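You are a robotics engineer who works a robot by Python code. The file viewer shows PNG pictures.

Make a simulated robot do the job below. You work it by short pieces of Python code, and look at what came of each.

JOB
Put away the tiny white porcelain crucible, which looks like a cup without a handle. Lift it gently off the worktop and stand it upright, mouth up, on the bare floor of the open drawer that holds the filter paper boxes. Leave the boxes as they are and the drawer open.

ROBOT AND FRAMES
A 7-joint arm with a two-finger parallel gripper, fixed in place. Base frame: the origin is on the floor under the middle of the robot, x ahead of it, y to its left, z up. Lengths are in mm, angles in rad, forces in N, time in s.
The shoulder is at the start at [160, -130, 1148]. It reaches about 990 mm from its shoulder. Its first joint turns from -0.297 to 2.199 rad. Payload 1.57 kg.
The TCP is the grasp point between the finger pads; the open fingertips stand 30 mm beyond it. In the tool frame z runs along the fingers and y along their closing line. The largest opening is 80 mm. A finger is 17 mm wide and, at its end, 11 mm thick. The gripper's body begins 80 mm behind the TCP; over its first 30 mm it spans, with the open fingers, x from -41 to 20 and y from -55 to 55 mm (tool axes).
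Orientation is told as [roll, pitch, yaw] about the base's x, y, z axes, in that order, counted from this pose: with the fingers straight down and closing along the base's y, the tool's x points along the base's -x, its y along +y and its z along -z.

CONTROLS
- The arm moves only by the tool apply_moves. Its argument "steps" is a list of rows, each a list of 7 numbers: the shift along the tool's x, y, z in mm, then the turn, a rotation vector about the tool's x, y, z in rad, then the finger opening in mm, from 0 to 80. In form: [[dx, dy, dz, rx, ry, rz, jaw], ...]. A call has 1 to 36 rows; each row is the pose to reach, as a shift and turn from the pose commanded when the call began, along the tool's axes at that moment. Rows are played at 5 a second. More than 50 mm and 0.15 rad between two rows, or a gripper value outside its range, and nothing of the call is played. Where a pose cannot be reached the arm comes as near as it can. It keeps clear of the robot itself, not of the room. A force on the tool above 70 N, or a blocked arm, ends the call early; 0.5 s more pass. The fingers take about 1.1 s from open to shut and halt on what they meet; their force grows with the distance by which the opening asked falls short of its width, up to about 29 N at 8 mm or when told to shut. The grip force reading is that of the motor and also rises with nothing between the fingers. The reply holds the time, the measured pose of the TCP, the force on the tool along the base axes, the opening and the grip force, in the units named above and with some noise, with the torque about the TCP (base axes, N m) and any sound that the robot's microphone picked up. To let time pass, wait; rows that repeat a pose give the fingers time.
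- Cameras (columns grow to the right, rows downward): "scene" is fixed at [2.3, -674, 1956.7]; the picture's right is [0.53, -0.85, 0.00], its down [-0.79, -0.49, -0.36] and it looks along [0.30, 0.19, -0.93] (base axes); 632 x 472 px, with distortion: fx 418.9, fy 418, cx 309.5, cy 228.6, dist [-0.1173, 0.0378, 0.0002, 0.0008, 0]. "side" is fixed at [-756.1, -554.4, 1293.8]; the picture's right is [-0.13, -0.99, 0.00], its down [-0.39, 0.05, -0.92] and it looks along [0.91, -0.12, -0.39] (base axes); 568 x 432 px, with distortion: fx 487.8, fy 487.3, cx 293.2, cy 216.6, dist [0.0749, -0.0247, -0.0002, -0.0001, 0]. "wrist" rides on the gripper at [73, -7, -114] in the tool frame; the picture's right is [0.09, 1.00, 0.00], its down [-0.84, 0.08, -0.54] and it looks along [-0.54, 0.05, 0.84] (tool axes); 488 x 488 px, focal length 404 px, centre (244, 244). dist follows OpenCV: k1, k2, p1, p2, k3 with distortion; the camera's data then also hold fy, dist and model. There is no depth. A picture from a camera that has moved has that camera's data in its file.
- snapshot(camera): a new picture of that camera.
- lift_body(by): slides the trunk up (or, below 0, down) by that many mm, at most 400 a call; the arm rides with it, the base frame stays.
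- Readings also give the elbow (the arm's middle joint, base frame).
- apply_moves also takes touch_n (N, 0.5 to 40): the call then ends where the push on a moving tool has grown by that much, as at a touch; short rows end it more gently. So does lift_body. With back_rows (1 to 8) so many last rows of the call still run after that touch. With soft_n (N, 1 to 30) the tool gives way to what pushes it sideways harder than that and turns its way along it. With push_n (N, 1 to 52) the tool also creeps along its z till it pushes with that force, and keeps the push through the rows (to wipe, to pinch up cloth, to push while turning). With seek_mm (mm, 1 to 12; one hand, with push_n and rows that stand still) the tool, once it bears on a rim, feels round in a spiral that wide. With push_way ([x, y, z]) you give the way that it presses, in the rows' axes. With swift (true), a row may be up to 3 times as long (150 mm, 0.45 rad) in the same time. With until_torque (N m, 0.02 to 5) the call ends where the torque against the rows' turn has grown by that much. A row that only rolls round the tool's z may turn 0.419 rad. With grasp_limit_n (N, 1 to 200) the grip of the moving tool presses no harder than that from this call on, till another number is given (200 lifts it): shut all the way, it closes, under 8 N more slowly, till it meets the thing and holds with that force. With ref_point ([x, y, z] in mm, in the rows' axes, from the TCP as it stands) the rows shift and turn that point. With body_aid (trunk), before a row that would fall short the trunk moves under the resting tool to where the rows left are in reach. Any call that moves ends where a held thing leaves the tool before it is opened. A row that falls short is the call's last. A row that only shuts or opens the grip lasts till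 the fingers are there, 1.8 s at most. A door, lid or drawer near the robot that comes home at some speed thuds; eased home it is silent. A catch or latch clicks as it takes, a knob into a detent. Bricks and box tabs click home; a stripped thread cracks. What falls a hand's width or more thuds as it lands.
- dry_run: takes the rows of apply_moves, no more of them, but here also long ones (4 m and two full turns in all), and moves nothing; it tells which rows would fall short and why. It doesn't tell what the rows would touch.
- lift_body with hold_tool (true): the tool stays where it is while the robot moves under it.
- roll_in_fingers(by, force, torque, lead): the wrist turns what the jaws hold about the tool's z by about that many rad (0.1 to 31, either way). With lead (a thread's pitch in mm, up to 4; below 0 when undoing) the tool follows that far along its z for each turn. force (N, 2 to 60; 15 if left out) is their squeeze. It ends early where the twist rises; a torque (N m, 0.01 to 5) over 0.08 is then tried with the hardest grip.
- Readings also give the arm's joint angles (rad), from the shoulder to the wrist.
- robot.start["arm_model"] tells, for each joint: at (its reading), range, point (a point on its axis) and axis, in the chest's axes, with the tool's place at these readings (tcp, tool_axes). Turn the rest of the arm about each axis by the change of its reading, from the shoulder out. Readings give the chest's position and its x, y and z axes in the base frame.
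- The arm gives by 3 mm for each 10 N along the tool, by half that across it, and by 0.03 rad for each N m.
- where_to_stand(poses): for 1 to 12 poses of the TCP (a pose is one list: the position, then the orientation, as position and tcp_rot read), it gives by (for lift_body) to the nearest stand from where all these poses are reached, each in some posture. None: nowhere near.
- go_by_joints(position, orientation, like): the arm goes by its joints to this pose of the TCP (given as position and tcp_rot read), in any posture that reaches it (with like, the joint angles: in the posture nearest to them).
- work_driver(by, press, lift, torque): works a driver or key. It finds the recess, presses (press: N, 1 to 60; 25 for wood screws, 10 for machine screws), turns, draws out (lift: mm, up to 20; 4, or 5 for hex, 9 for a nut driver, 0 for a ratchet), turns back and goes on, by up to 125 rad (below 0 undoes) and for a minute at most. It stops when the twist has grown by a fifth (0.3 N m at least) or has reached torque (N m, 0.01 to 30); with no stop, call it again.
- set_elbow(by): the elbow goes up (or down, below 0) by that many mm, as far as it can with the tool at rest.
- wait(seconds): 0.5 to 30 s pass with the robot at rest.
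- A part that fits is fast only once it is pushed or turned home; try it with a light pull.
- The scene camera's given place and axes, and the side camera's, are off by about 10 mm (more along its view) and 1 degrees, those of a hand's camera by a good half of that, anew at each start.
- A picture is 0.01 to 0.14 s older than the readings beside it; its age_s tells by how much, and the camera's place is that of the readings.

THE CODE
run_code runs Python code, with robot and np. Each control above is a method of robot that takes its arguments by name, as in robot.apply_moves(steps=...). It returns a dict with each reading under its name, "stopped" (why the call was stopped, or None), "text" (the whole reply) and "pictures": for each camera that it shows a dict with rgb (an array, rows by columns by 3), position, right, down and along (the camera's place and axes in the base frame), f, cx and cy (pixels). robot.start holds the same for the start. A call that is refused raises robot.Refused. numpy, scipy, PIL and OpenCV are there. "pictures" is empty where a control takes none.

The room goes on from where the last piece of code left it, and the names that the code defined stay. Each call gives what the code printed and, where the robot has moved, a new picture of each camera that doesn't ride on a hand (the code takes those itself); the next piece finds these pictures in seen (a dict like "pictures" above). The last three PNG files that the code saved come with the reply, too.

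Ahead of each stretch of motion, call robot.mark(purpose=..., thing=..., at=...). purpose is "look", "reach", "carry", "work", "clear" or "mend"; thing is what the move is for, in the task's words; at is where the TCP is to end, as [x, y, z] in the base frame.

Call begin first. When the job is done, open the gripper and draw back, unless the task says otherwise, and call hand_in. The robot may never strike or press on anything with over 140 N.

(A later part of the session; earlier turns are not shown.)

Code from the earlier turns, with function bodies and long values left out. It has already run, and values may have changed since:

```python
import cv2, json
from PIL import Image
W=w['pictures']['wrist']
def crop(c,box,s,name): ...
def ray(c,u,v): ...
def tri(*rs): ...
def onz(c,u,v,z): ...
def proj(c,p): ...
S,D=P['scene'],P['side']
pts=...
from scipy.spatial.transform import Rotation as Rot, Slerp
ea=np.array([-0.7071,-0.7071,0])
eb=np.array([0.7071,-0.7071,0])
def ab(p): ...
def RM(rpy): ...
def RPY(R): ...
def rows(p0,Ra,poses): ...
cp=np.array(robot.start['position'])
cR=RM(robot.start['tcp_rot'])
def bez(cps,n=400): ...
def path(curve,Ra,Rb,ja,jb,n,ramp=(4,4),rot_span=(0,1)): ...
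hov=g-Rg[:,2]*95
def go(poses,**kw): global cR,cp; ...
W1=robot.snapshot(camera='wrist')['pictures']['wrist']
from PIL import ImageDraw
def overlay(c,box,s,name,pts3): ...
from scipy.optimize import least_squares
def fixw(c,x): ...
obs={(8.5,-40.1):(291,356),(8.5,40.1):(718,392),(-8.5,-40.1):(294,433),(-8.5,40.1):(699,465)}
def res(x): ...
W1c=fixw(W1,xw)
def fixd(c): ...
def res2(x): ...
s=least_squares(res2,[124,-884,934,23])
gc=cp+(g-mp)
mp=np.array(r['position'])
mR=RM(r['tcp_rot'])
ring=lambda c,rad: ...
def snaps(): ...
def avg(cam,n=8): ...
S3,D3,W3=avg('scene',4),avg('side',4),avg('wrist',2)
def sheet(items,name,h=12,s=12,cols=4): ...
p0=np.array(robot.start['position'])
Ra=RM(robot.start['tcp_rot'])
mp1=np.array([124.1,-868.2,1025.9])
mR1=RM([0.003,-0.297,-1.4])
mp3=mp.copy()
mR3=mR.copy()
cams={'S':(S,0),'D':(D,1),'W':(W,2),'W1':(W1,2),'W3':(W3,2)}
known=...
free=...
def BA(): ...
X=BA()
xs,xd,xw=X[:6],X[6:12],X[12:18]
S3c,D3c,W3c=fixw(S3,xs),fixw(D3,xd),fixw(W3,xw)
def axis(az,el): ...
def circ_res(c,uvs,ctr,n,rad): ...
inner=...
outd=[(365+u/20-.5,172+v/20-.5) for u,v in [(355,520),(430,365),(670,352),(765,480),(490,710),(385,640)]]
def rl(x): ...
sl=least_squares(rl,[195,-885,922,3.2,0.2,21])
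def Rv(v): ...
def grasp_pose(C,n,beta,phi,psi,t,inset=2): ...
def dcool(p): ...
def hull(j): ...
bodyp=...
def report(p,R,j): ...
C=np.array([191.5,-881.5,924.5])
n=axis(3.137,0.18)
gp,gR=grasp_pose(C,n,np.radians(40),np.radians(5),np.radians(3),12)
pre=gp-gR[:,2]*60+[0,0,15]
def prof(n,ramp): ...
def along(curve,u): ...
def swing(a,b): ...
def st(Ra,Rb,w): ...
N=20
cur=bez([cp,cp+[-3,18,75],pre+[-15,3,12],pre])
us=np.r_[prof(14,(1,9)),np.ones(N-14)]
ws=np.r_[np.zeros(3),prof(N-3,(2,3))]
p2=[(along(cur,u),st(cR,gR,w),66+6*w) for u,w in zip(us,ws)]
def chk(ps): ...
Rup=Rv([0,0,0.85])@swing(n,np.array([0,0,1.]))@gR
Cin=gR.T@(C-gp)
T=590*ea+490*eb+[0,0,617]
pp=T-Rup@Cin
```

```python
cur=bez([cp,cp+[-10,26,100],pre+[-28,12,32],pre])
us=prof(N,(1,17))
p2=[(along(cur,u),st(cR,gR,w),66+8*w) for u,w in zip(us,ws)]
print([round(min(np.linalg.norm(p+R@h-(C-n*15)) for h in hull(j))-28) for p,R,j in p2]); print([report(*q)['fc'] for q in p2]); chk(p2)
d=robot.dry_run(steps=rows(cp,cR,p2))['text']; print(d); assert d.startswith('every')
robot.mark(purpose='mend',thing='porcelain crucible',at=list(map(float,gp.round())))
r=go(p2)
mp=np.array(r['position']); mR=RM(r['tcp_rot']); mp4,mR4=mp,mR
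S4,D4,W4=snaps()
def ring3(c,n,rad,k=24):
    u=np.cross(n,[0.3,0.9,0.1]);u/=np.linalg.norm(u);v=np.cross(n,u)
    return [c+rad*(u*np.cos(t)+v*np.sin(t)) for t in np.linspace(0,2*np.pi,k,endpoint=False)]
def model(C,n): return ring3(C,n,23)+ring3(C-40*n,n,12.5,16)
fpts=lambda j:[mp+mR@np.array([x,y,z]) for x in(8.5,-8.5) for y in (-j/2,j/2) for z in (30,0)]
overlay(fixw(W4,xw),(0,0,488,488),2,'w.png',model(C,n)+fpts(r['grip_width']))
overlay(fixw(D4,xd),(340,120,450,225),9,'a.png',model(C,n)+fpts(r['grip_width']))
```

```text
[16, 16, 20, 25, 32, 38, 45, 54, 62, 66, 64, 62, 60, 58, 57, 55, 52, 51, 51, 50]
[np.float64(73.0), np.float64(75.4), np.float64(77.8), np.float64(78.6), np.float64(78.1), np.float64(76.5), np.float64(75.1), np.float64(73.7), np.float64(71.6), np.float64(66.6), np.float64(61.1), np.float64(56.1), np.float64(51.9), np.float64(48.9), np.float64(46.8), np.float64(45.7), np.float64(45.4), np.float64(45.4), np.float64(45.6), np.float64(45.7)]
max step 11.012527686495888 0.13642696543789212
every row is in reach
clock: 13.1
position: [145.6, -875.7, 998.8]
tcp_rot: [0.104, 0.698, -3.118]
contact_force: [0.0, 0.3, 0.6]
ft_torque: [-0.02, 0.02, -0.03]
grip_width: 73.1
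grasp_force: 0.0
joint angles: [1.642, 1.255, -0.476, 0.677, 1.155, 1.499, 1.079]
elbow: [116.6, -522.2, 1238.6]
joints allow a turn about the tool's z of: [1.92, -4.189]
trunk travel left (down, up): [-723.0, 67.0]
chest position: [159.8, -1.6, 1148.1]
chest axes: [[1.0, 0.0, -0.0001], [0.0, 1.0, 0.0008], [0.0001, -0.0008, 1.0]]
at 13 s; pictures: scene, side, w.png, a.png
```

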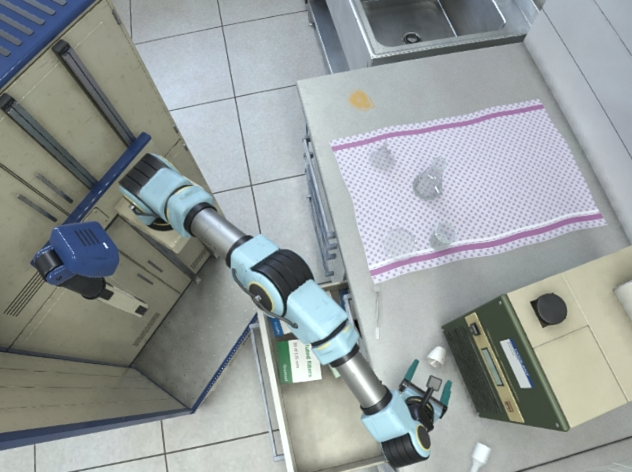

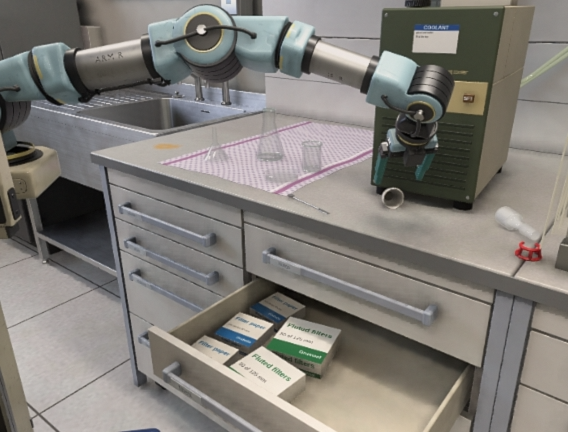

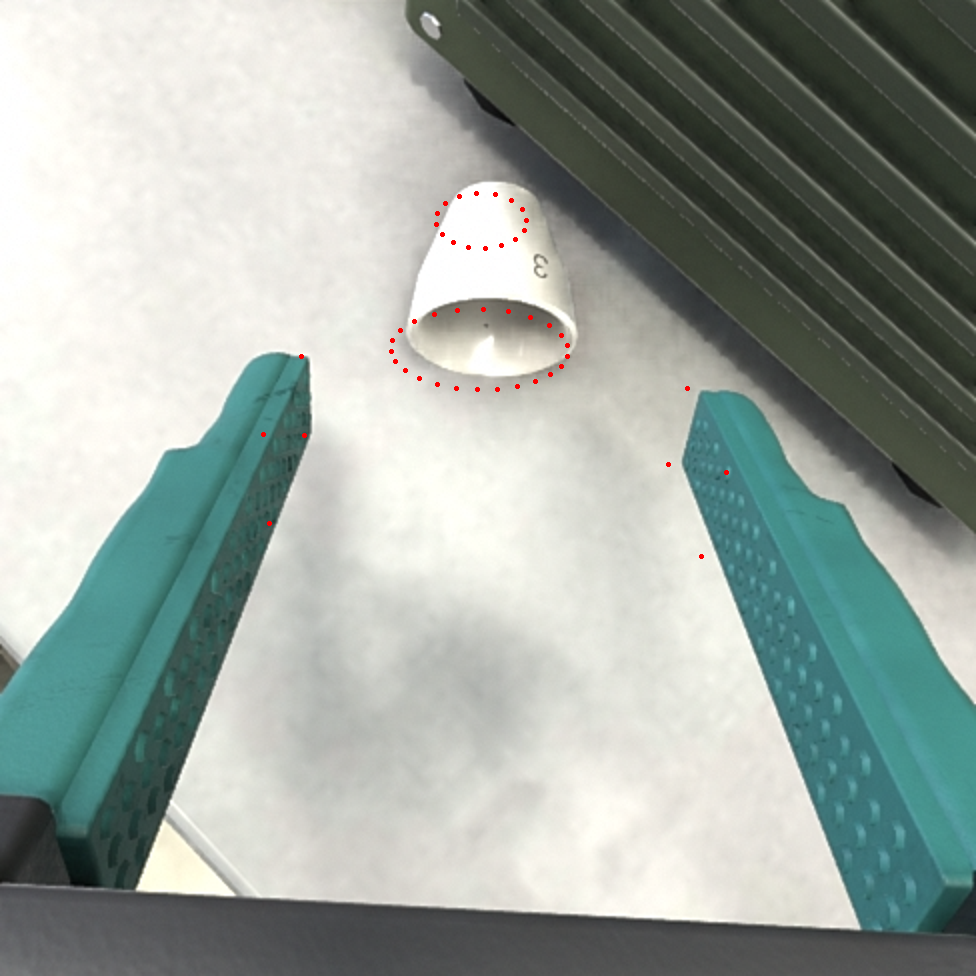

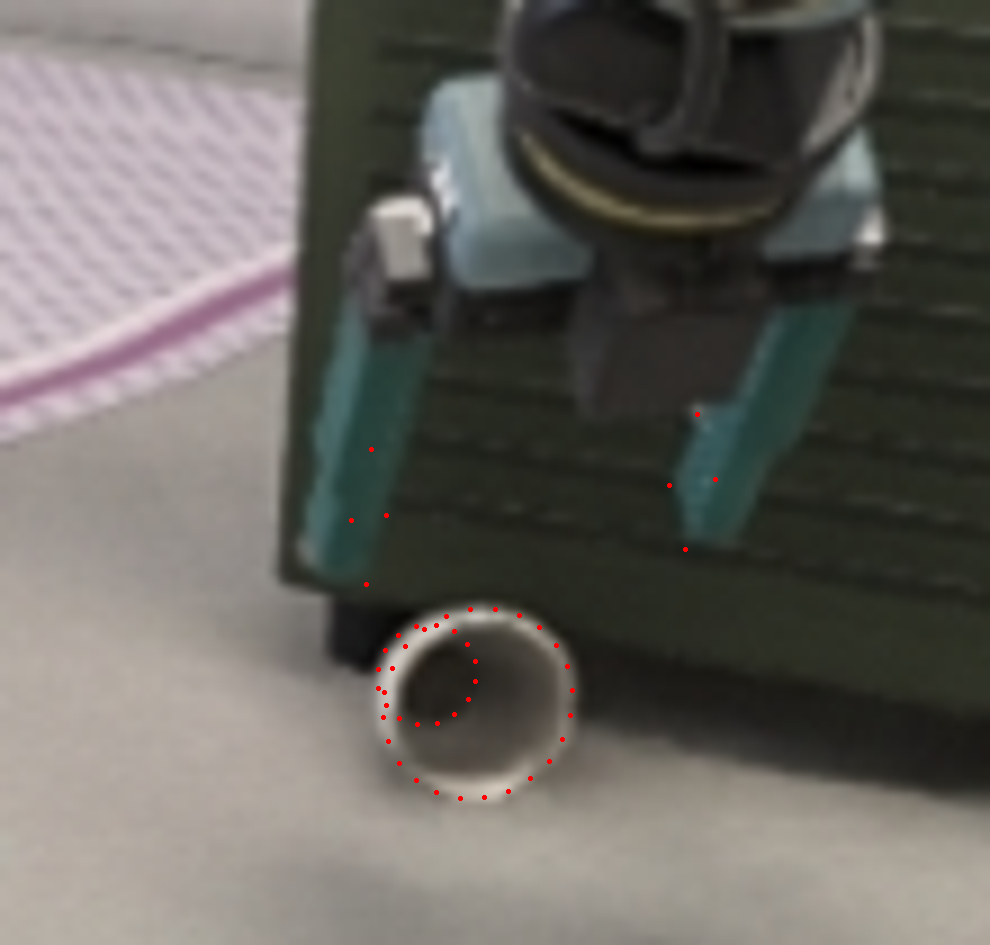

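```python
def camA(c): return np.array([c['right'],c['down'],c['along']]).T
rec=[(W,p0,Ra),(W1,mp1,mR1),(W3,mp3,mR3),(W4,mp4,mR4)]
ts=[R.T@(c['position']-p) for c,p,R in rec]; As=Rot.from_matrix([R.T@camA(c) for c,p,R in rec])
print(np.round(ts,1)); print((As*As.mean().inv()).as_rotvec().round(4))
tm=np.mean(ts,axis=0); Am=As.mean().as_matrix()
def toolpose(c):
    R=Rot.from_matrix(camA(c)).as_matrix()@Am.T; return c['position']-R@tm,R
for (c,p,R),cm in zip(rec,[p0,hov,gc,pre]):
    q,Q=toolpose(c); print(q.round(1),p,cm.round(1),RPY(Q).round(3),RPY(R).round(3))
# redo calibration with tool poses taken from the camera data
tp={k:toolpose(c) for k,c in (('W',W),('W1',W1),('W3',W3),('W4',W4))}
cams['W4']=(W4,2)
known=[k for k in known if k[0] in('S','D')]
for (a,b),uv in obs.items(): known.append(('W1',tp['W1'][0]+tp['W1'][1]@[a,b,30],np.array(uv)/2-.5,1))
q,Q=tp['W4']
known+=[('D',q+Q@[-8.5,-36.8,30],(340+365/9-.5,120+581/9-.5),.7),('D',q+Q@[-8.5,36.8,30],(340+690/9-.5,120+544/9-.5),.7),('D',q+Q@[8.5,36.8,30],(340+675/9-.5,120+481/9-.5),.7)]
free['sBL'].append(('W4',(214.7,12.2),1.5))
X=BA(); xs,xd,xw=X[:6],X[6:12],X[12:18]
crop(W4,(185,75,305,205),8,'a.png')
```

```text
[[  73.7   -7.3 -114.5]
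 [  71.8   -6.6 -113.5]
 [  73.2   -7.8 -114. ]
 [  73.2   -5.5 -114.8]]
[[-0.      0.0008 -0.0019]
 [-0.002  -0.0017 -0.0023]
 [ 0.0035  0.0001  0.0032]
 [-0.0014  0.0008  0.0011]]
[ 433.1  -20.5 1213.1] [ 433.9  -20.2 1212.8] [ 433.9  -20.2 1212.8] [0.    0.002 0.001] [ 0.     0.001 -0.001]
[ 124.9 -869.5 1025.8] [ 124.1 -868.2 1025.9] [ 123.2 -866.3 1024.8] [ 0.004 -0.299 -1.398] [ 0.003 -0.297 -1.4  ]
[ 118.6 -880.7  937.3] [ 120.2 -880.5  937.6] [ 117.6 -878.6  937.4] [-0.    -0.299 -1.397] [ 0.002 -0.299 -1.394]
[ 145.5 -877.   999.5] [ 145.6 -875.7  998.8] [ 143.6 -874.3  998.7] [ 0.105  0.699 -3.119] [ 0.104  0.698 -3.118]
[[ -1.591  -2.189 -16.981   0.003  -0.021  -0.003]
 [ -2.586  -7.058  -0.278  -0.004  -0.005   0.003]
 [ -1.962  -2.502   4.899  -0.003  -0.004  -0.001]]
[ 0.3  0.1 -0.2 -0.4 -0.4  0.  -0.4 -0.4  0.2 -0.  -0.4 -0.2  0.2  0.3 -0.4 -1.1 -0.4  0.4 -0.2 -0.1 -0.9  0.1 -0.5 -0.7  0.4 -0.8 -0.1 -0.6  0.7
  0.7 -1.   1.   0.7 -0.1  0.3  0.1  0.   0.   0.3  0.5 -0.3 -0.1 -0.4 -0.7  0.6  1.   0.1  0.4 -0.   0.6 -0.2 -0.5 -0.1  0.   0.   0.  -0.   0.2
 -0.1  0.1 -0.1  0.3 -0.   0.3  0.1  0.2  0.   0.4 -0.4  0.2 -0.2 -0.3 -0.5 -0.3 -0.2  0.2  0.  -1.  -0.8  1.1  0.   0.3  0.2 -0.3 -0.1 -0.2 -0.3
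  0.3 -0.   0.5  0.4 -0.5 -0.   0.3  0.3 -0.3  0.   0.2  0.1 -0.1 -0.  -0.2 -0.2  0.2  0.  -0.2 -0.1  0.2  0.   0.4  0.3 -0.4  0.  -0.2 -0.3 -1.2
  0.2 -1.5 -0.2 -0.3 -0.9 -0.  -0.3 -0.4  0.2 -0.5 -0.6  0.7 -0.4 -0.6 -0.1]
sBR [  144.6 -1023.7   935.1] [621.5 826.1 935.1]
sBL [ 274.7 -864.2  935.3] [416.8 805.3 935.3]
sTL [ 273.9 -864.  1282. ] [ 417.3  804.6 1282. ]
corner [ 754.4 -121.8  895.6] [-447.3  619.5  895.6]
tile [668.  160.1   0. ] [-585.5  359.1    0. ]
rim [ 118.5 -879.4  941.2] [538.  705.6 941.2]
drawer front left top [ 138.5 -358.8  680.9] [155.8 351.7 680.9]
towel front right [ 299.5 -660.1  899. ] [255.  678.5 899. ]
towel front left [ 607.6 -339.3  901.5] [-189.7  669.5  901.5]
upper handle right [ -25.7 -889.6  774. ] [647.2 610.9 774. ]
upper handle left [ 254.  -611.9  772.2] [253.  612.2 772.2]
green box 2 corner FR [  52.9 -706.5  617.4] [462.2 537.  617.4]
green box 2 corner FL [ 123.6 -598.2  611.2] [335.6 510.4 611.2]
green box 1 corner BR [  26.4 -670.   616.9] [455.1 492.4 616.9]
green box 1 corner BL [ 126.5 -587.3  616.7] [325.8 504.7 616.7]
spatula tip [ 177.5 -740.6  902.5] [398.1 649.2 902.5]
at 13 s; pictures: a.png
```

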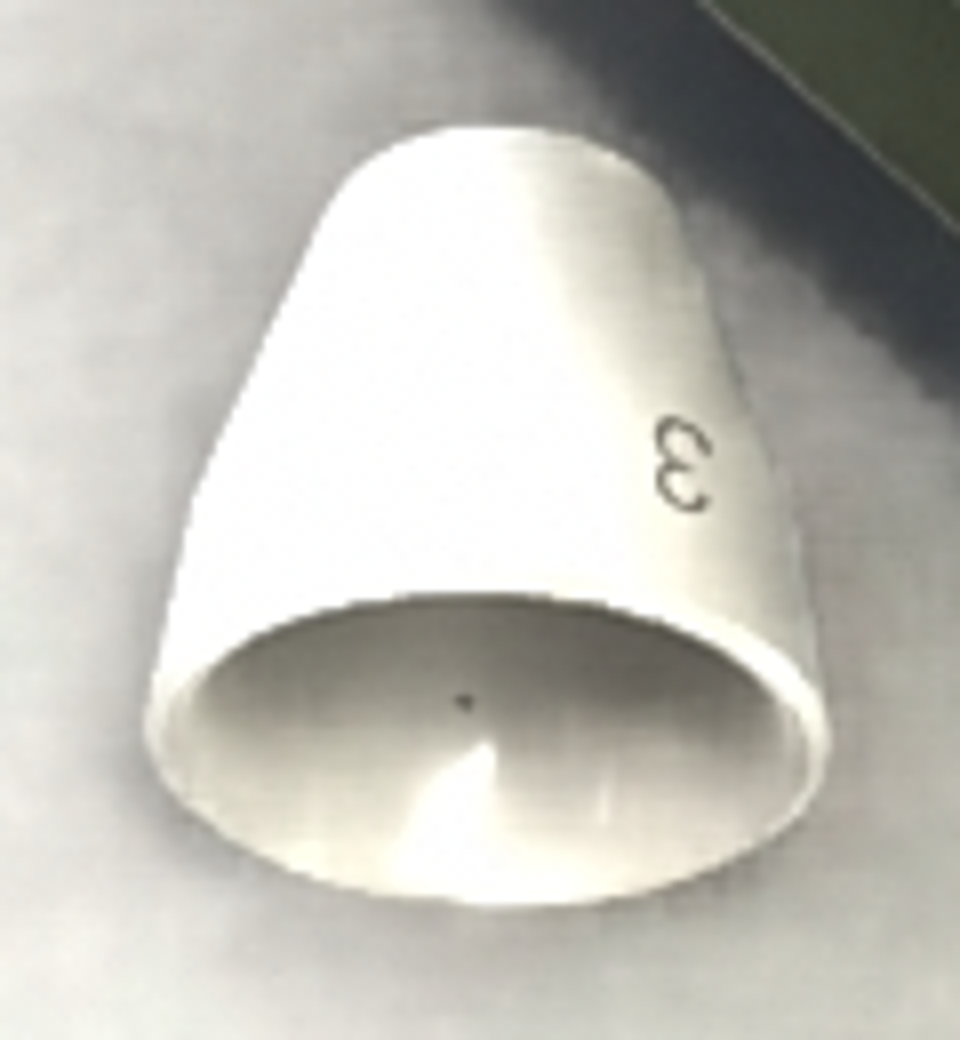

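```python
W3c,W4c,D4c=fixw(W3,xw),fixw(W4,xw),fixw(D4,xd)
f4=lambda L:[(185+u/8-.5,75+v/8-.5) for u,v in L]
out4=f4([(144,725),(180,800),(300,877),(500,910),(700,880),(800,810),(831,745)])
in4=f4([(220,672),(330,612),(480,592),(620,608),(740,662)])
base4=f4([(345,182),(410,140),(500,126),(600,142),(668,195)])
inner3=inner[3:]; outer3=inner[:3]
outd4=[(340+u/9-.5,120+v/9-.5) for u,v in [(480,604),(578,700),(470,801),(550,635),(548,772),(405,772)]]
def rl(x):
    n=axis(*x[3:5]); c=x[:3]
    return circ_res(W3c,inner3,c,n,x[5]-x[6])+circ_res(W4c,out4,c,n,x[5])+circ_res(W4c,in4,c,n,x[5]-x[6])+circ_res(D4c,outd4,c,n,x[5])+circ_res(W4c,base4,c-n*x[7],n,x[8])
sl=least_squares(rl,[195,-885,922,3.2,0.2,23,2,40,12]); print(sl.x,sl.fun.round(1))
C=sl.x[:3]; n=axis(*sl.x[3:5]); RR,HH,RB=sl.x[5],sl.x[7],sl.x[8]
def model(C,n): return ring3(C,n,RR)+ring3(C-HH*n,n,RB,16)
print('lowest',min(p[2] for p in ring3(C,n,RR,100)),min(p[2] for p in ring3(C-HH*n,n,RB,100)))
overlay(W4c,(185,75,305,205),6,'a.png',model(C,n)); overlay(W3c,(378,190,488,330),6,'b.png',model(C,n))
overlay(fixw(W1,xw),(170,40,310,180),5,'c.png',model(np.array([118.5,-879.4,941.2]),np.array([0,0,1.])))
def dcool(p): return (274.7-p[0])*0.7749+(-864.2-p[1])*-0.6321
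gp,gR=grasp_pose(C,n,np.radians(40),np.radians(5),np.radians(2),12); print(RPY(gR),report(gp,gR,72))
```

```text
[ 197.03620411 -885.10312642  921.27168619    3.13965688    0.20523499   23.21816276    3.70942128   39.9107096    12.98670024] [ 2.  -0.3 -1.3 -1.2 -1.1 -0.9 -0.1  1.2  0.2 -0.6 -0.4 -0.   0.3 -0.9 -1.1  1.   0.9  0.3 -0.  -0.3  1.5  0.1 -0.1 -0.2  0.2  1.  -0.3 -0.  -0.1
  0.3  0.2]
lowest 898.5430540209657 900.4251052659362
[ 0.11126091  0.69431815 -3.08924156] {'p': array([ 187., -884.,  935.]), 'fz': np.float64(902.3), 'fc': np.float64(5.2), 'bz': 965, 'bc': 43, 'wc': 178, 'reach': 745}
at 13 s; pictures: a.png, b.png, c.png
```

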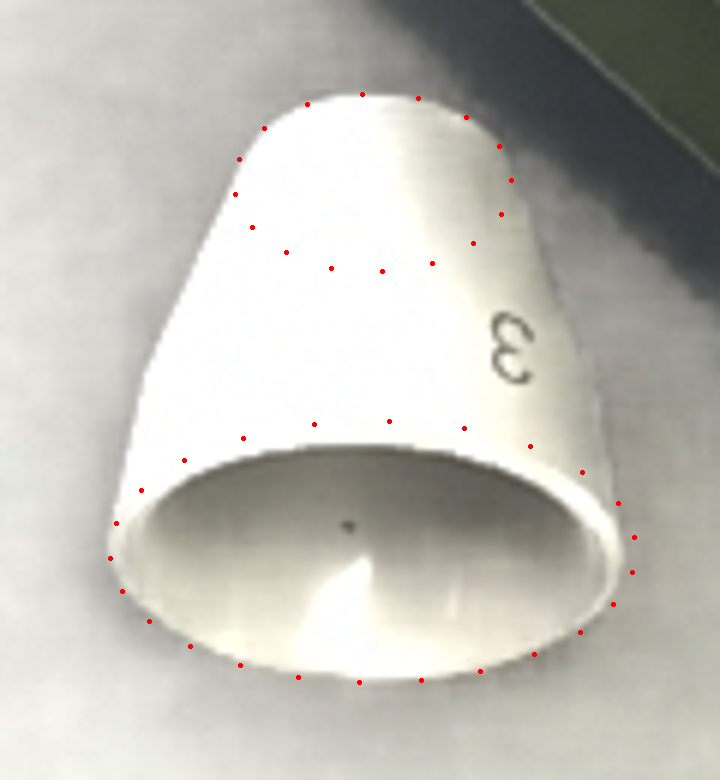

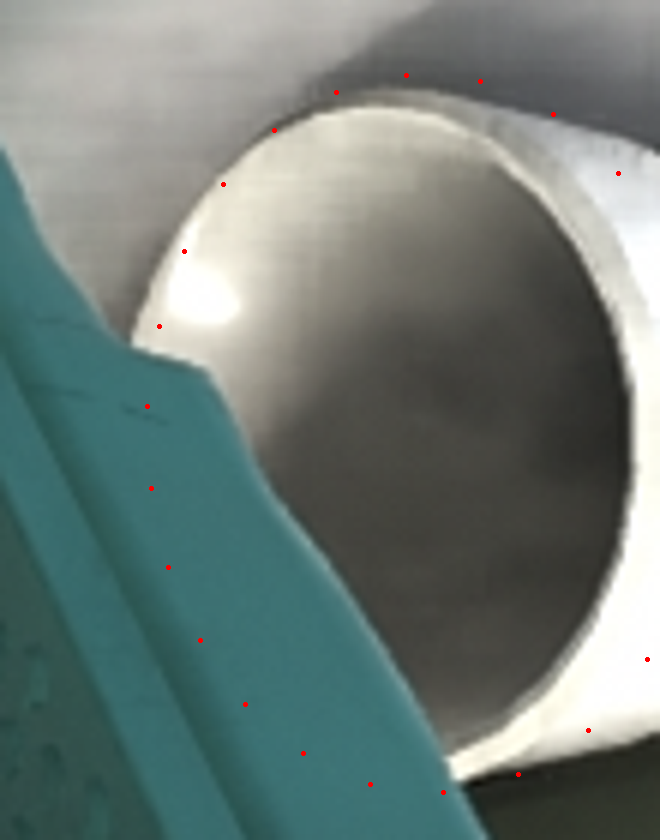

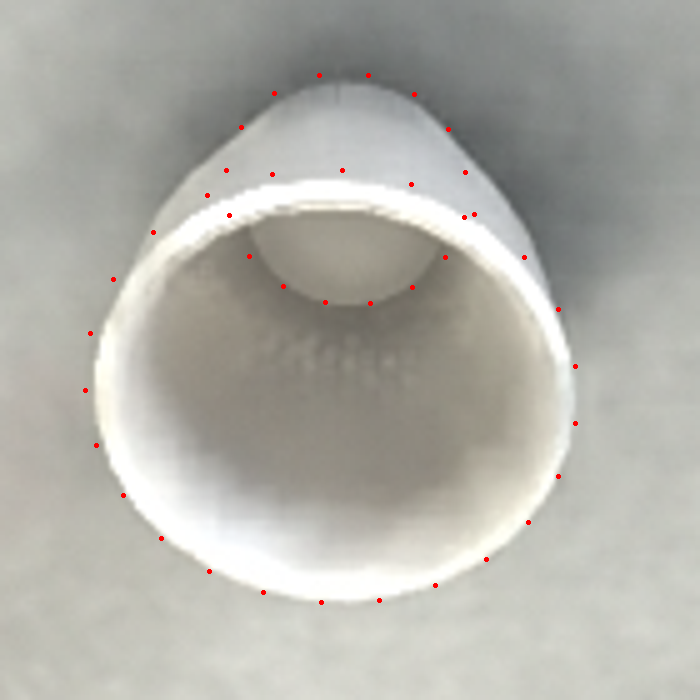

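```python
def pixres(c,uvs,ctr,n,rad):
    Q=np.array([proj(c,p) for p in ring3(ctr,n,rad,72)],np.float64); e=[]
    for uv in uvs:
        a=Q; b=np.roll(Q,-1,0); d=b-a; t=np.clip(((uv-a)*d).sum(1)/(d*d).sum(1),0,1); q=a+t[:,None]*d
        k=np.argmin(np.linalg.norm(q-uv,axis=1)); v=uv-q[k]; e.append((d[k,0]*v[1]-d[k,1]*v[0])/np.linalg.norm(d[k]))
    return np.array(e)
for w3 in (0,0.3):
    def rl(x):
        n=axis(*x[3:5]); c=x[:3]
        return np.r_[w3*pixres(W3c,inner3,c,n,20.5),w3*pixres(W3c,outer3,c,n,22),pixres(W4c,out4,c,n,22.5),pixres(W4c,in4,c,n,20.5),2*pixres(D4c,outd4,c,n,22.8),pixres(W4c,base4,c-n*x[5],n,x[6])]
    sl=least_squares(rl,[195,-885,922,3.14,0.2,40,12],x_scale=[1,1,1,.03,.03,1,1]); print(sl.x.round(3),sl.fun.round(1))
C=sl.x[:3]; n=axis(*sl.x[3:5]); RR,HH,RB=22.5,sl.x[5],sl.x[6]
for phi,psi,t in ((5,2,12),(4,3,11),(3,4,11)):
    gp,gR=grasp_pose(C,n,np.radians(40),np.radians(phi),np.radians(psi),t,1); print(RPY(gR).round(3),report(gp,gR,64))
q,Q=tp['W4']; print(Q.T@(C-q),Q.T@n)
```

```text
[ 196.466 -884.496  921.809    3.116    0.197   40.354   12.743] [ 0.  -0.  -0.  -0.  -0.  -0.  -0.   0.   0.   0.   0.   0.7 -0.4 -0.   0.   0.2 -0.7  0.1 -0.7 -0.1  0.1  0.2 -0.2  1.6  0.7  0.5  0.3  0.8  1.1
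 -0.  -0.  -0.2  0.2 -0. ]
[ 196.405 -884.843  921.441    3.127    0.2     40.639   12.801] [ 0.6 -1.1 -1.8 -1.6 -1.4 -1.2 -0.6  0.3  1.2  0.7  0.3  1.5 -0.5 -0.4 -0.3 -0.  -1.  -0.4  0.2  0.7  0.5  0.3 -0.4  1.9  0.4  0.2  0.3  0.4  1.2
 -0.2 -0.  -0.2  0.3  0.1]
[ 0.111  0.694 -3.102] {'p': array([ 186., -883.,  935.]), 'fz': np.float64(903.0), 'fc': np.float64(9.3), 'bz': 965, 'bc': 44, 'wc': 181, 'reach': 743}
[ 0.089  0.696 -3.137] {'p': array([ 185., -883.,  936.]), 'fz': np.float64(904.4), 'fc': np.float64(10.4), 'bz': 967, 'bc': 43, 'wc': 181, 'reach': 743}
[0.067 0.697 3.111] {'p': array([ 185., -883.,  936.]), 'fz': np.float64(905.2), 'fc': np.float64(11.0), 'bz': 968, 'bc': 41, 'wc': 181, 'reach': 743}
[-11.37698555  -0.74272099  92.87041347] [-0.62233943  0.04615172 -0.78138572]
at 13 s; pictures: none, as the robot has not moved
```

```python
C=np.array([196.3,-884.5,922.0]); n=axis(3.122,0.2)
gp,gR=grasp_pose(C,n,np.radians(40),np.radians(4),np.radians(2.5),11.5,1); print(report(gp,gR,68))
off=np.array([1.6,-2.6,0.6]); gc2=gp-off
cur=bez([cp,gc2-gR[:,2]*35,gc2]); us=np.linspace(0,1,13)[1:]
p3=[(along(cur,u),st(cR,gR,min(1,u*1.5)),74 if u<0.3 else 68) for u in us]; chk(p3)
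d=robot.dry_run(steps=rows(cp,cR,p3))['text']; print(d); assert d.startswith('every')
robot.mark(purpose='mend',thing='porcelain crucible',at=list(map(float,gp.round())))
r=go(p3,touch_n=3)
S5,D5,W5=snaps(); mp,mR=toolpose(W5); print(mp,gp,mR.T@(C-mp))
overlay(fixw(W5,xw),(0,0,488,488),2,'w.png',model(C,n)+fpts(r['grip_width']))
overlay(fixw(D5,xd),(350,140,440,225),10,'a.png',fpts(r['grip_width']))
```

```text
{'p': array([ 185., -883.,  936.]), 'fz': np.float64(904.5), 'fc': np.float64(9.2), 'bz': 967, 'bc': 43, 'wc': 181, 'reach': 743}
max step 6.290041869153957 0.002399317012700747
every row is in reach
clock: 16.6
position: [184.6, -882.4, 937.2]
tcp_rot: [0.093, 0.693, -3.131]
contact_force: [0.2, 0.1, 0.0]
ft_torque: [-0.03, 0.03, -0.01]
grip_width: 68.0
grasp_force: 0.1
joint angles: [1.581, 1.335, -0.489, 0.686, 1.204, 1.412, 1.068]
elbow: [137.3, -528.4, 1206.6]
joints allow a turn about the tool's z of: [1.92, -4.189]
trunk travel left (down, up): [-723.0, 67.0]
chest position: [159.8, 0.6, 1146.9]
chest axes: [[1.0, 0.0, -0.0001], [0.0, 1.0, 0.0008], [0.0001, -0.0008, 1.0]]
[ 185.16758739 -882.3179912   936.22149048] [ 185.45730516 -882.96502913  935.94563377] [-0.59200102  0.60506963 18.17212123]
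at 17 s; pictures: scene, side, w.png, a.png
```

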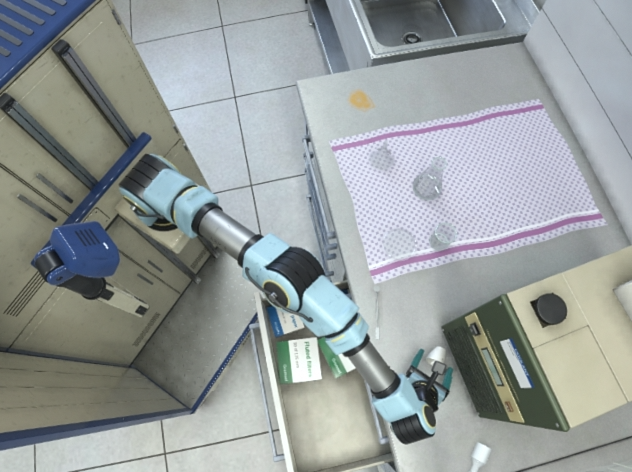

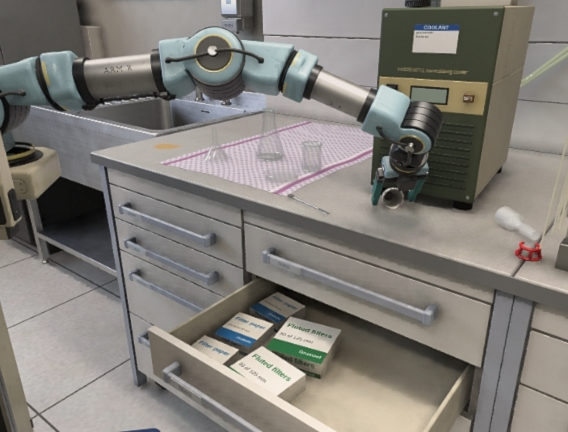

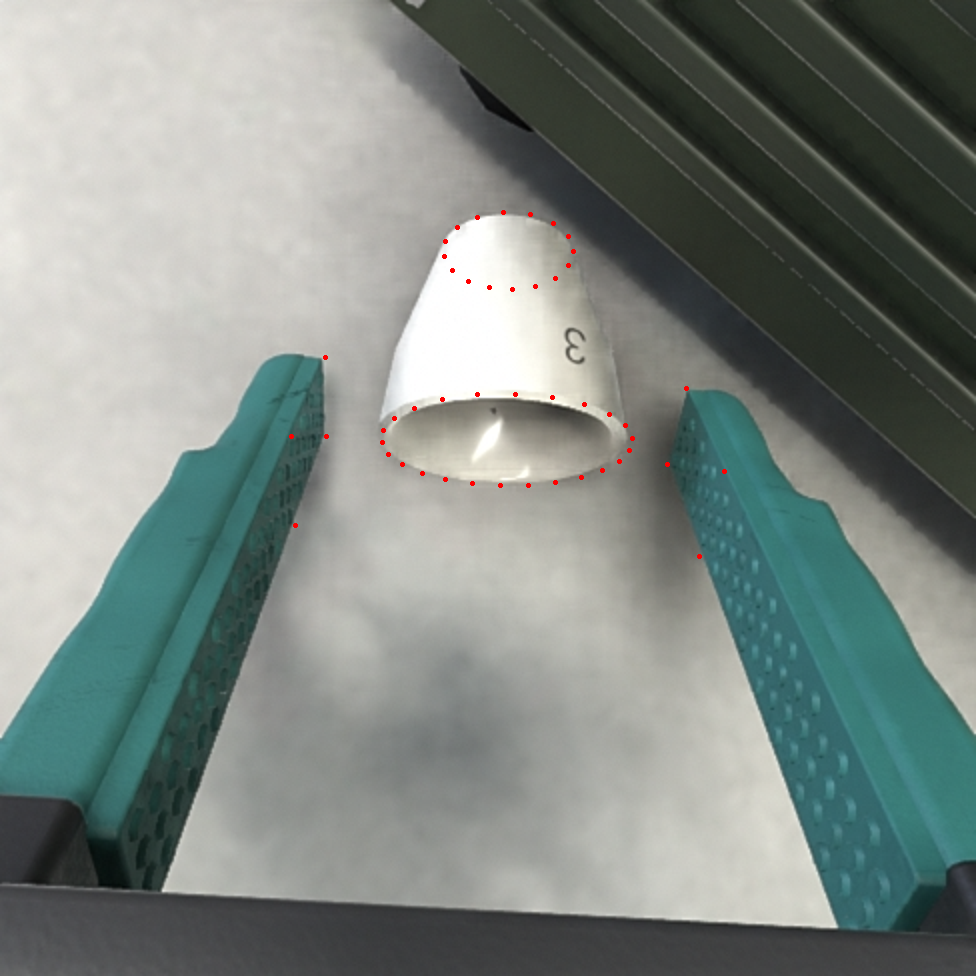

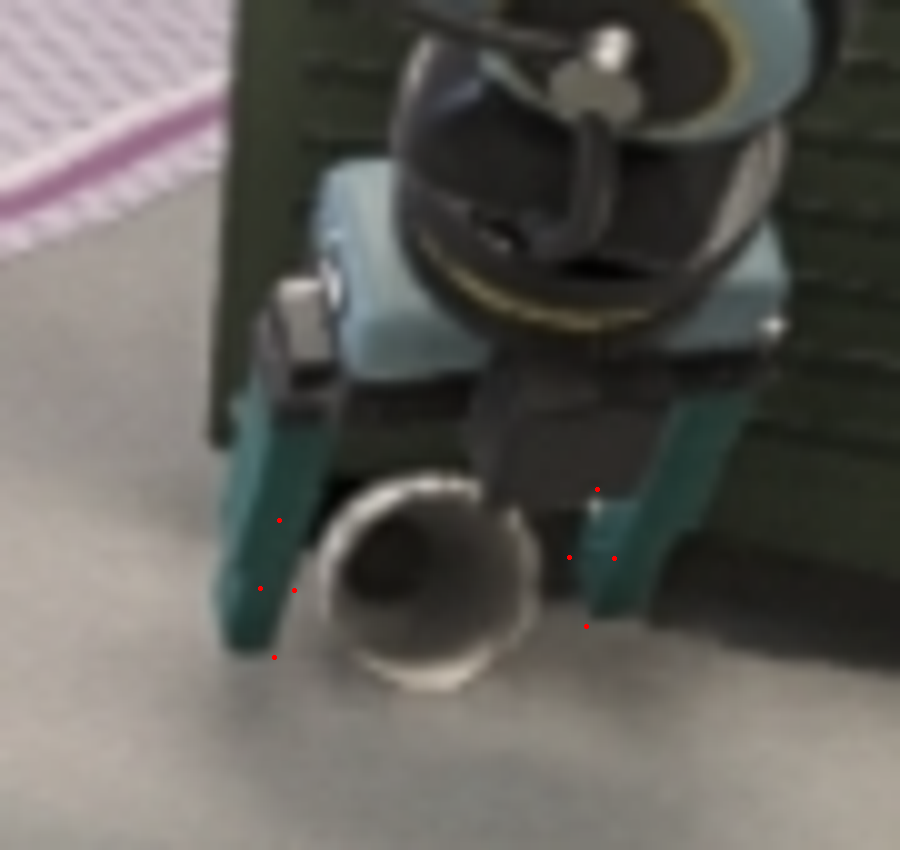

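```python
r=go([(cp,cR,0)],grasp_limit_n=7)
S6,D6,W6=snaps(); mp,mR=toolpose(W6)
overlay(fixw(W6,xw),(0,0,488,488),2,'w.png',model(C,n)+fpts(r['grip_width']))
overlay(fixw(D6,xd),(350,140,440,225),8,'a.png',fpts(r['grip_width']))
```

```text
clock: 18.5
position: [184.1, -882.5, 936.4]
tcp_rot: [0.09, 0.706, -3.133]
contact_force: [0.3, -0.1, 0.7]
mean force: [-0.11, 0.0, 0.24]
ft_torque: [0.04, -0.01, 0.0]
grip_width: 42.9
grasp_force: 4.4
joint angles: [1.588, 1.34, -0.483, 0.675, 1.206, 1.419, 1.072]
elbow: [135.0, -527.3, 1208.7]
joints allow a turn about the tool's z of: [1.92, -4.189]
trunk travel left (down, up): [-723.0, 67.0]
chest position: [159.7, 0.7, 1147.0]
chest axes: [[1.0, 0.0, -0.0001], [0.0, 1.0, 0.0007], [0.0001, -0.0007, 1.0]]
at 19 s; pictures: scene, side, w.png, a.png
```

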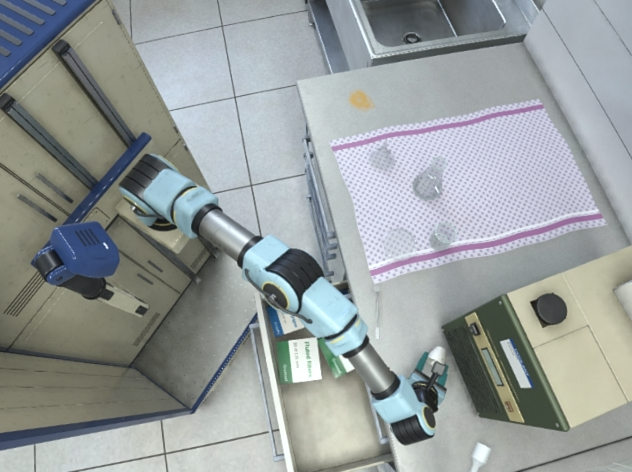

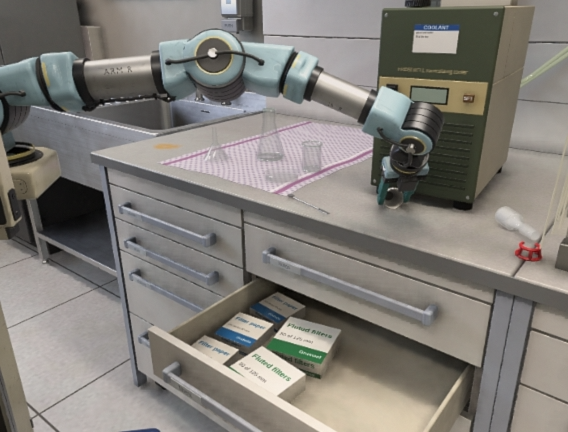

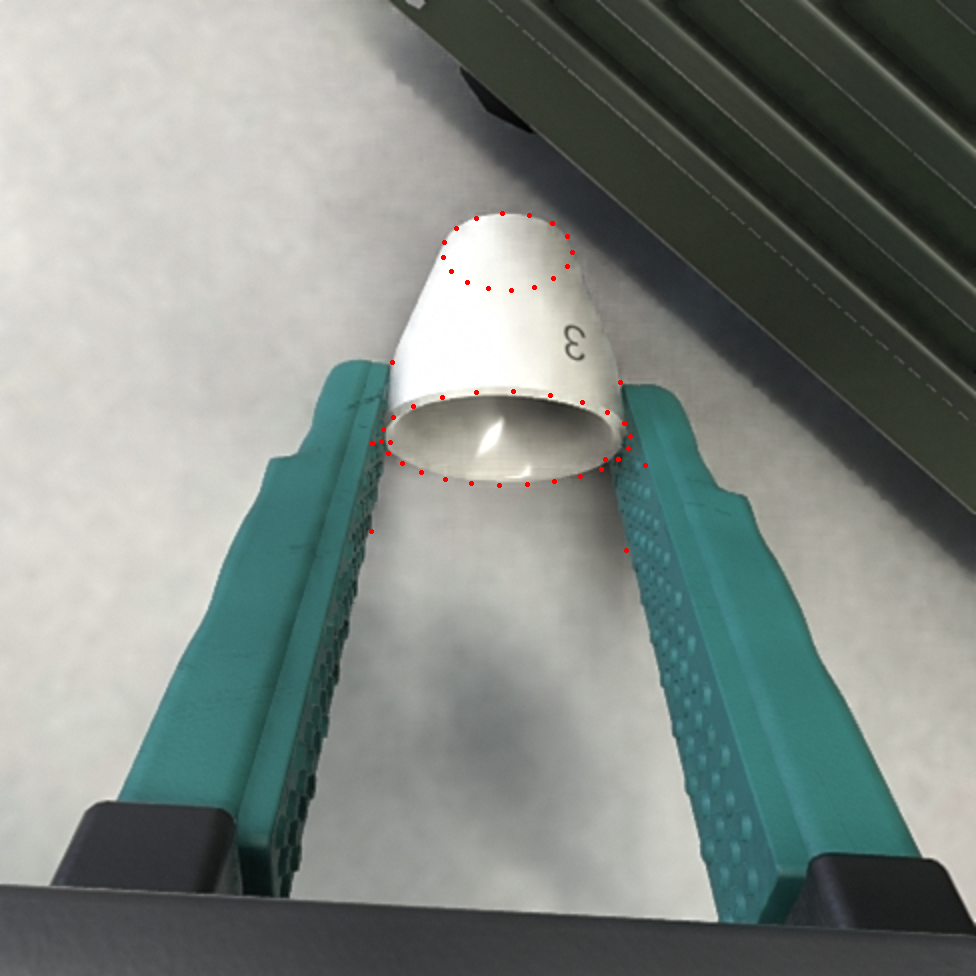

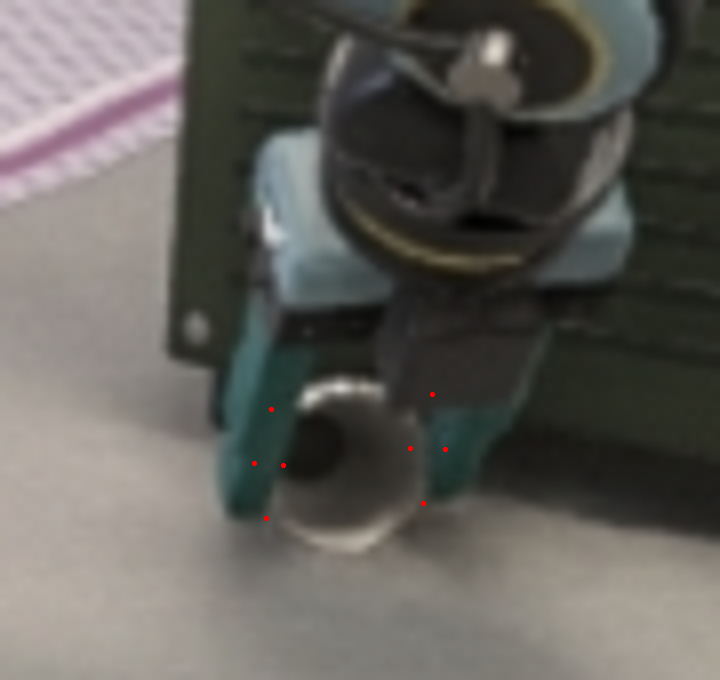

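```python
Cin=mR.T@(C-mp); nin=mR.T@n
robot.mark(purpose='carry',thing='porcelain crucible',at=[-64,-754,629])
e=cp+[-12,10,26]
cur=bez([cp,cp+[-2,2,13],e])
r=go([(along(cur,u),cR,0) for u in prof(5,(3,1))],grasp_limit_n=7)
S7,D7,W7=snaps(); mp,mR=toolpose(W7)
overlay(fixw(W7,xw),(0,0,488,488),2,'w.png',model(mp+mR@Cin,mR@nin))
overlay(fixw(D7,xd),(345,130,435,215),8,'a.png',model(mp+mR@Cin,mR@nin))
```

```text
clock: 20.1
position: [172.8, -872.5, 963.2]
tcp_rot: [0.09, 0.704, -3.133]
contact_force: [0.8, 0.9, 0.2]
ft_torque: [0.01, 0.02, 0.03]
grip_width: 42.8
grasp_force: 3.6
joint angles: [1.587, 1.267, -0.485, 0.764, 1.19, 1.433, 1.038]
elbow: [132.0, -525.2, 1232.5]
joints allow a turn about the tool's z of: [1.92, -4.189]
trunk travel left (down, up): [-723.0, 67.0]
chest position: [159.7, 0.6, 1146.9]
chest axes: [[1.0, 0.0, -0.0001], [0.0, 1.0, 0.0008], [0.0001, -0.0008, 1.0]]
at 20 s; pictures: scene, side, w.png, a.png
```

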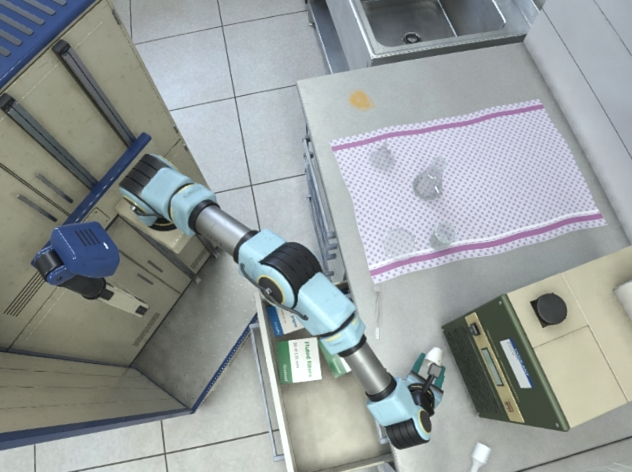

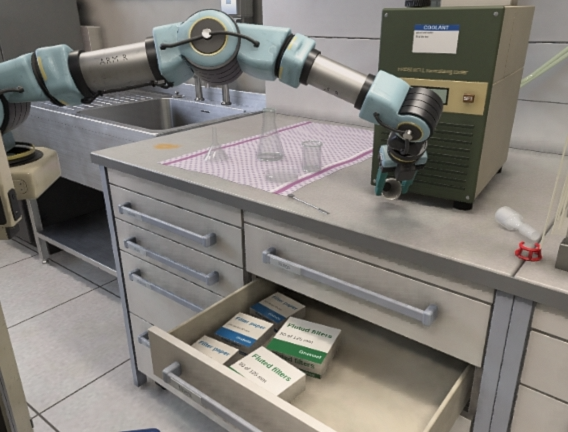

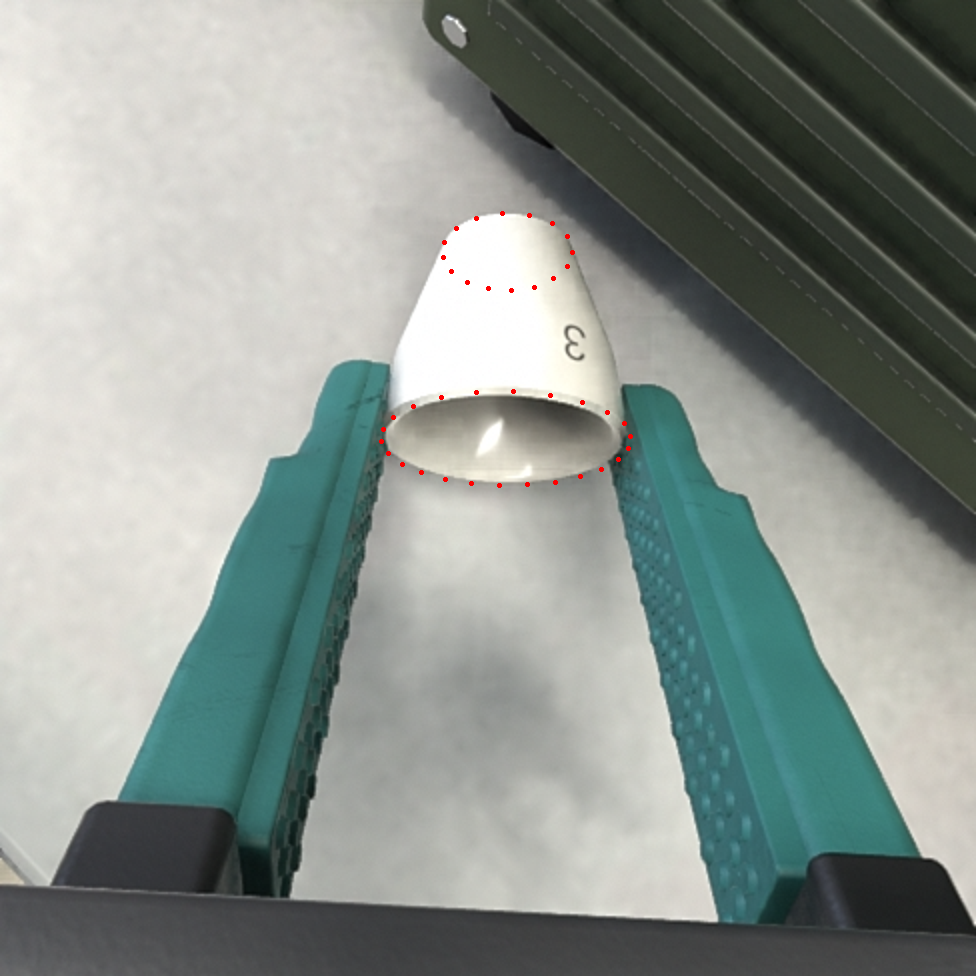

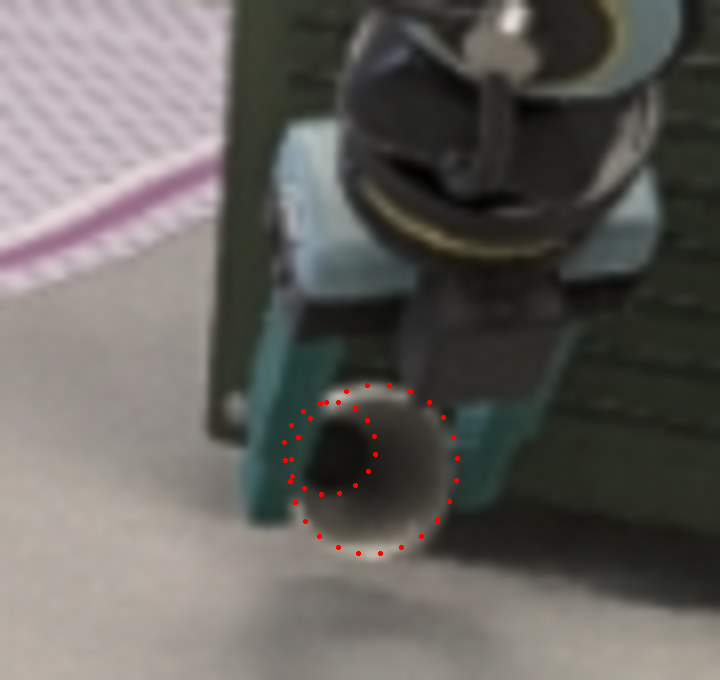

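```python
Sc,Dc=fixw(S,xs),fixw(D,xd)
o,d=ray(Dc,130+572/3-.5,250+386/3-.5); p=np.array([52.9,-706.5]); t=(p-o[:2])@d[:2]/(d[:2]@d[:2]); print('floor',o+t*d)
for nm,uv,z in [('edge1',(345,270),900),('edge2',(395,460),900),('front inner top1',(262.5,300),681),('front inner top2',(293,470),681),('right wall top',(355,470),665),('floor right',(390,453),577),('floor right',(330,469),577),('box2 BR',(368,361),617)]:
    p=onz(Sc,*uv,z); print(nm,ab(p))
up=np.array([0,0,1.])
def upright(nin,yaw):
    R=swing(cR@nin,up)@cR; z=R[:,2]
    return Rv([0,0,yaw-np.arctan2(z[1],z[0])])@R
Rup=upright(nin,-2.28); print(RPY(Rup))
T=600*ea+492*eb+[0,0,577+40.5]; pp=T-Rup@Cin; hv=pp+[0,0,35]; print(T,pp)
cur=bez([cp,cp+[-110,85,45],hv+[0,0,390],hv+[0,0,200],hv])
N=28; us=prof(N,(5,8)); ws=np.r_[prof(19,(4,4)),np.ones(N-19)]
p4=[(along(cur,u),st(cR,Rup,w),0) for u,w in zip(us,ws)]; chk(p4)
def dbench(p):
    a,b,z=ab(p); return np.hypot(max(0,600-b),max(0,z-900))
for p,R,j in p4:
    cr=model(p+R@Cin,R@nin); B=[p+R@h for h in bodyp+hull(45)]; w=p-225*R[:,2]; rp=report(p,R,45)
    print(ab(p),'cruc',round(min(map(dbench,cr))),'hand',round(min(map(dbench,B))),'wrist',round(dbench(w)),'cool',rp['bc'],rp['wc'],'bz',rp['bz'],'minb',round(min(ab(q)[1] for q in B)),rp['reach'])
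print(robot.dry_run(steps=rows(cp,cR,p4+[(pp-[0,0,12],Rup,0)]))['text'])
```

```text
floor [  52.98886539 -706.03438179  577.76825421]
edge1 [205.  613.1 900. ]
edge2 [678.6 614.3 900. ]
front inner top1 [185.9 366.3 681. ]
front inner top2 [681.1 358.2 681. ]
right wall top [721.8 527.5 665. ]
floor right [716.1 646.5 577. ]
floor right [718.7 458.3 577. ]
box2 BR [435.6 646.9 617. ]
[ 0.05721557 -0.66601881 -2.37243971]
[ -76.3668 -772.1532  617.5   ] [ -68.5668811  -762.4171009   631.90291865]
max step 25.025639043763917 0.11291866708564668
[494.4 733.  962.6] cruc 26 hand 31 wrist 236 cool 65 202 bz 994 minb 618 729
[495.6 725.2 965.2] cruc 28 hand 33 wrist 242 cool 73 209 bz 997 minb 610 722
[497.6 713.5 969.1] cruc 30 hand 35 wrist 250 cool 84 218 bz 1002 minb 599 711
[500.7 697.9 974.2] cruc 33 hand 38 wrist 261 cool 99 230 bz 1008 minb 584 698
[505.3 678.5 980.4] cruc 36 hand 43 wrist 275 cool 117 245 bz 1017 minb 567 681
[511.9 655.3 987. ] cruc 39 hand 48 wrist 289 cool 139 262 bz 1027 minb 545 664
[519.4 632.  992.3] cruc 42 hand 52 wrist 303 cool 160 278 bz 1036 minb 524 648
[528.  608.7 995.4] cruc 42 hand 56 wrist 313 cool 182 293 bz 1043 minb 504 632
[537.5 585.6 995. ] cruc 40 hand 62 wrist 319 cool 203 308 bz 1047 minb 484 617
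[547.6 563.5 989.4] cruc 36 hand 68 wrist 318 cool 223 321 bz 1043 minb 465 603
[557.2 543.8 977.4] cruc 37 hand 61 wrist 309 cool 238 331 bz 1030 minb 450 590
[565.4 528.2 959.8] cruc 43 hand 51 wrist 293 cool 250 336 bz 1010 minb 439 578
[571.7 516.8 938.5] cruc 56 hand 47 wrist 272 cool 257 338 bz 984 minb 433 568
[576.4 508.6 915.3] cruc 66 hand 53 wrist 246 cool 262 336 bz 951 minb 430 561
[579.9 502.8 891.2] cruc 72 hand 58 wrist 219 cool 265 332 bz 918 minb 430 557
[582.4 498.7 866.7] cruc 77 hand 59 wrist 194 cool 267 329 bz 887 minb 431 557
[584.2 495.8 841.9] cruc 80 hand 54 wrist 171 cool 268 327 bz 858 minb 431 560
[585.5 493.7 817. ] cruc 82 hand 55 wrist 152 cool 269 325 bz 831 minb 432 565
[586.4 492.4 792. ] cruc 84 hand 56 wrist 137 cool 270 325 bz 805 minb 432 572
[587.  491.5 767. ] cruc 85 hand 57 wrist 127 cool 271 326 bz 780 minb 431 580
[587.3 491.  744.8] cruc 85 hand 58 wrist 121 cool 272 326 bz 758 minb 430 588
[587.5 490.8 725.3] cruc 85 hand 58 wrist 120 cool 272 327 bz 738 minb 430 596
[587.5 490.7 708.6] cruc 86 hand 58 wrist 120 cool 272 327 bz 721 minb 430 603
[587.6 490.6 694.7] cruc 86 hand 58 wrist 120 cool 272 327 bz 708 minb 430 609
[587.6 490.6 683.6] cruc 86 hand 58 wrist 120 cool 272 327 bz 696 minb 430 614
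[587.6 490.6 675.2] cruc 86 hand 58 wrist 120 cool 272 327 bz 688 minb 430 618
[587.6 490.6 669.7] cruc 86 hand 58 wrist 120 cool 272 327 bz 683 minb 430 621
[587.6 490.6 666.9] cruc 86 hand 58 wrist 120 cool 272 327 bz 680 minb 430 622
every row is in reach
at 20 s; pictures: scene, side
```

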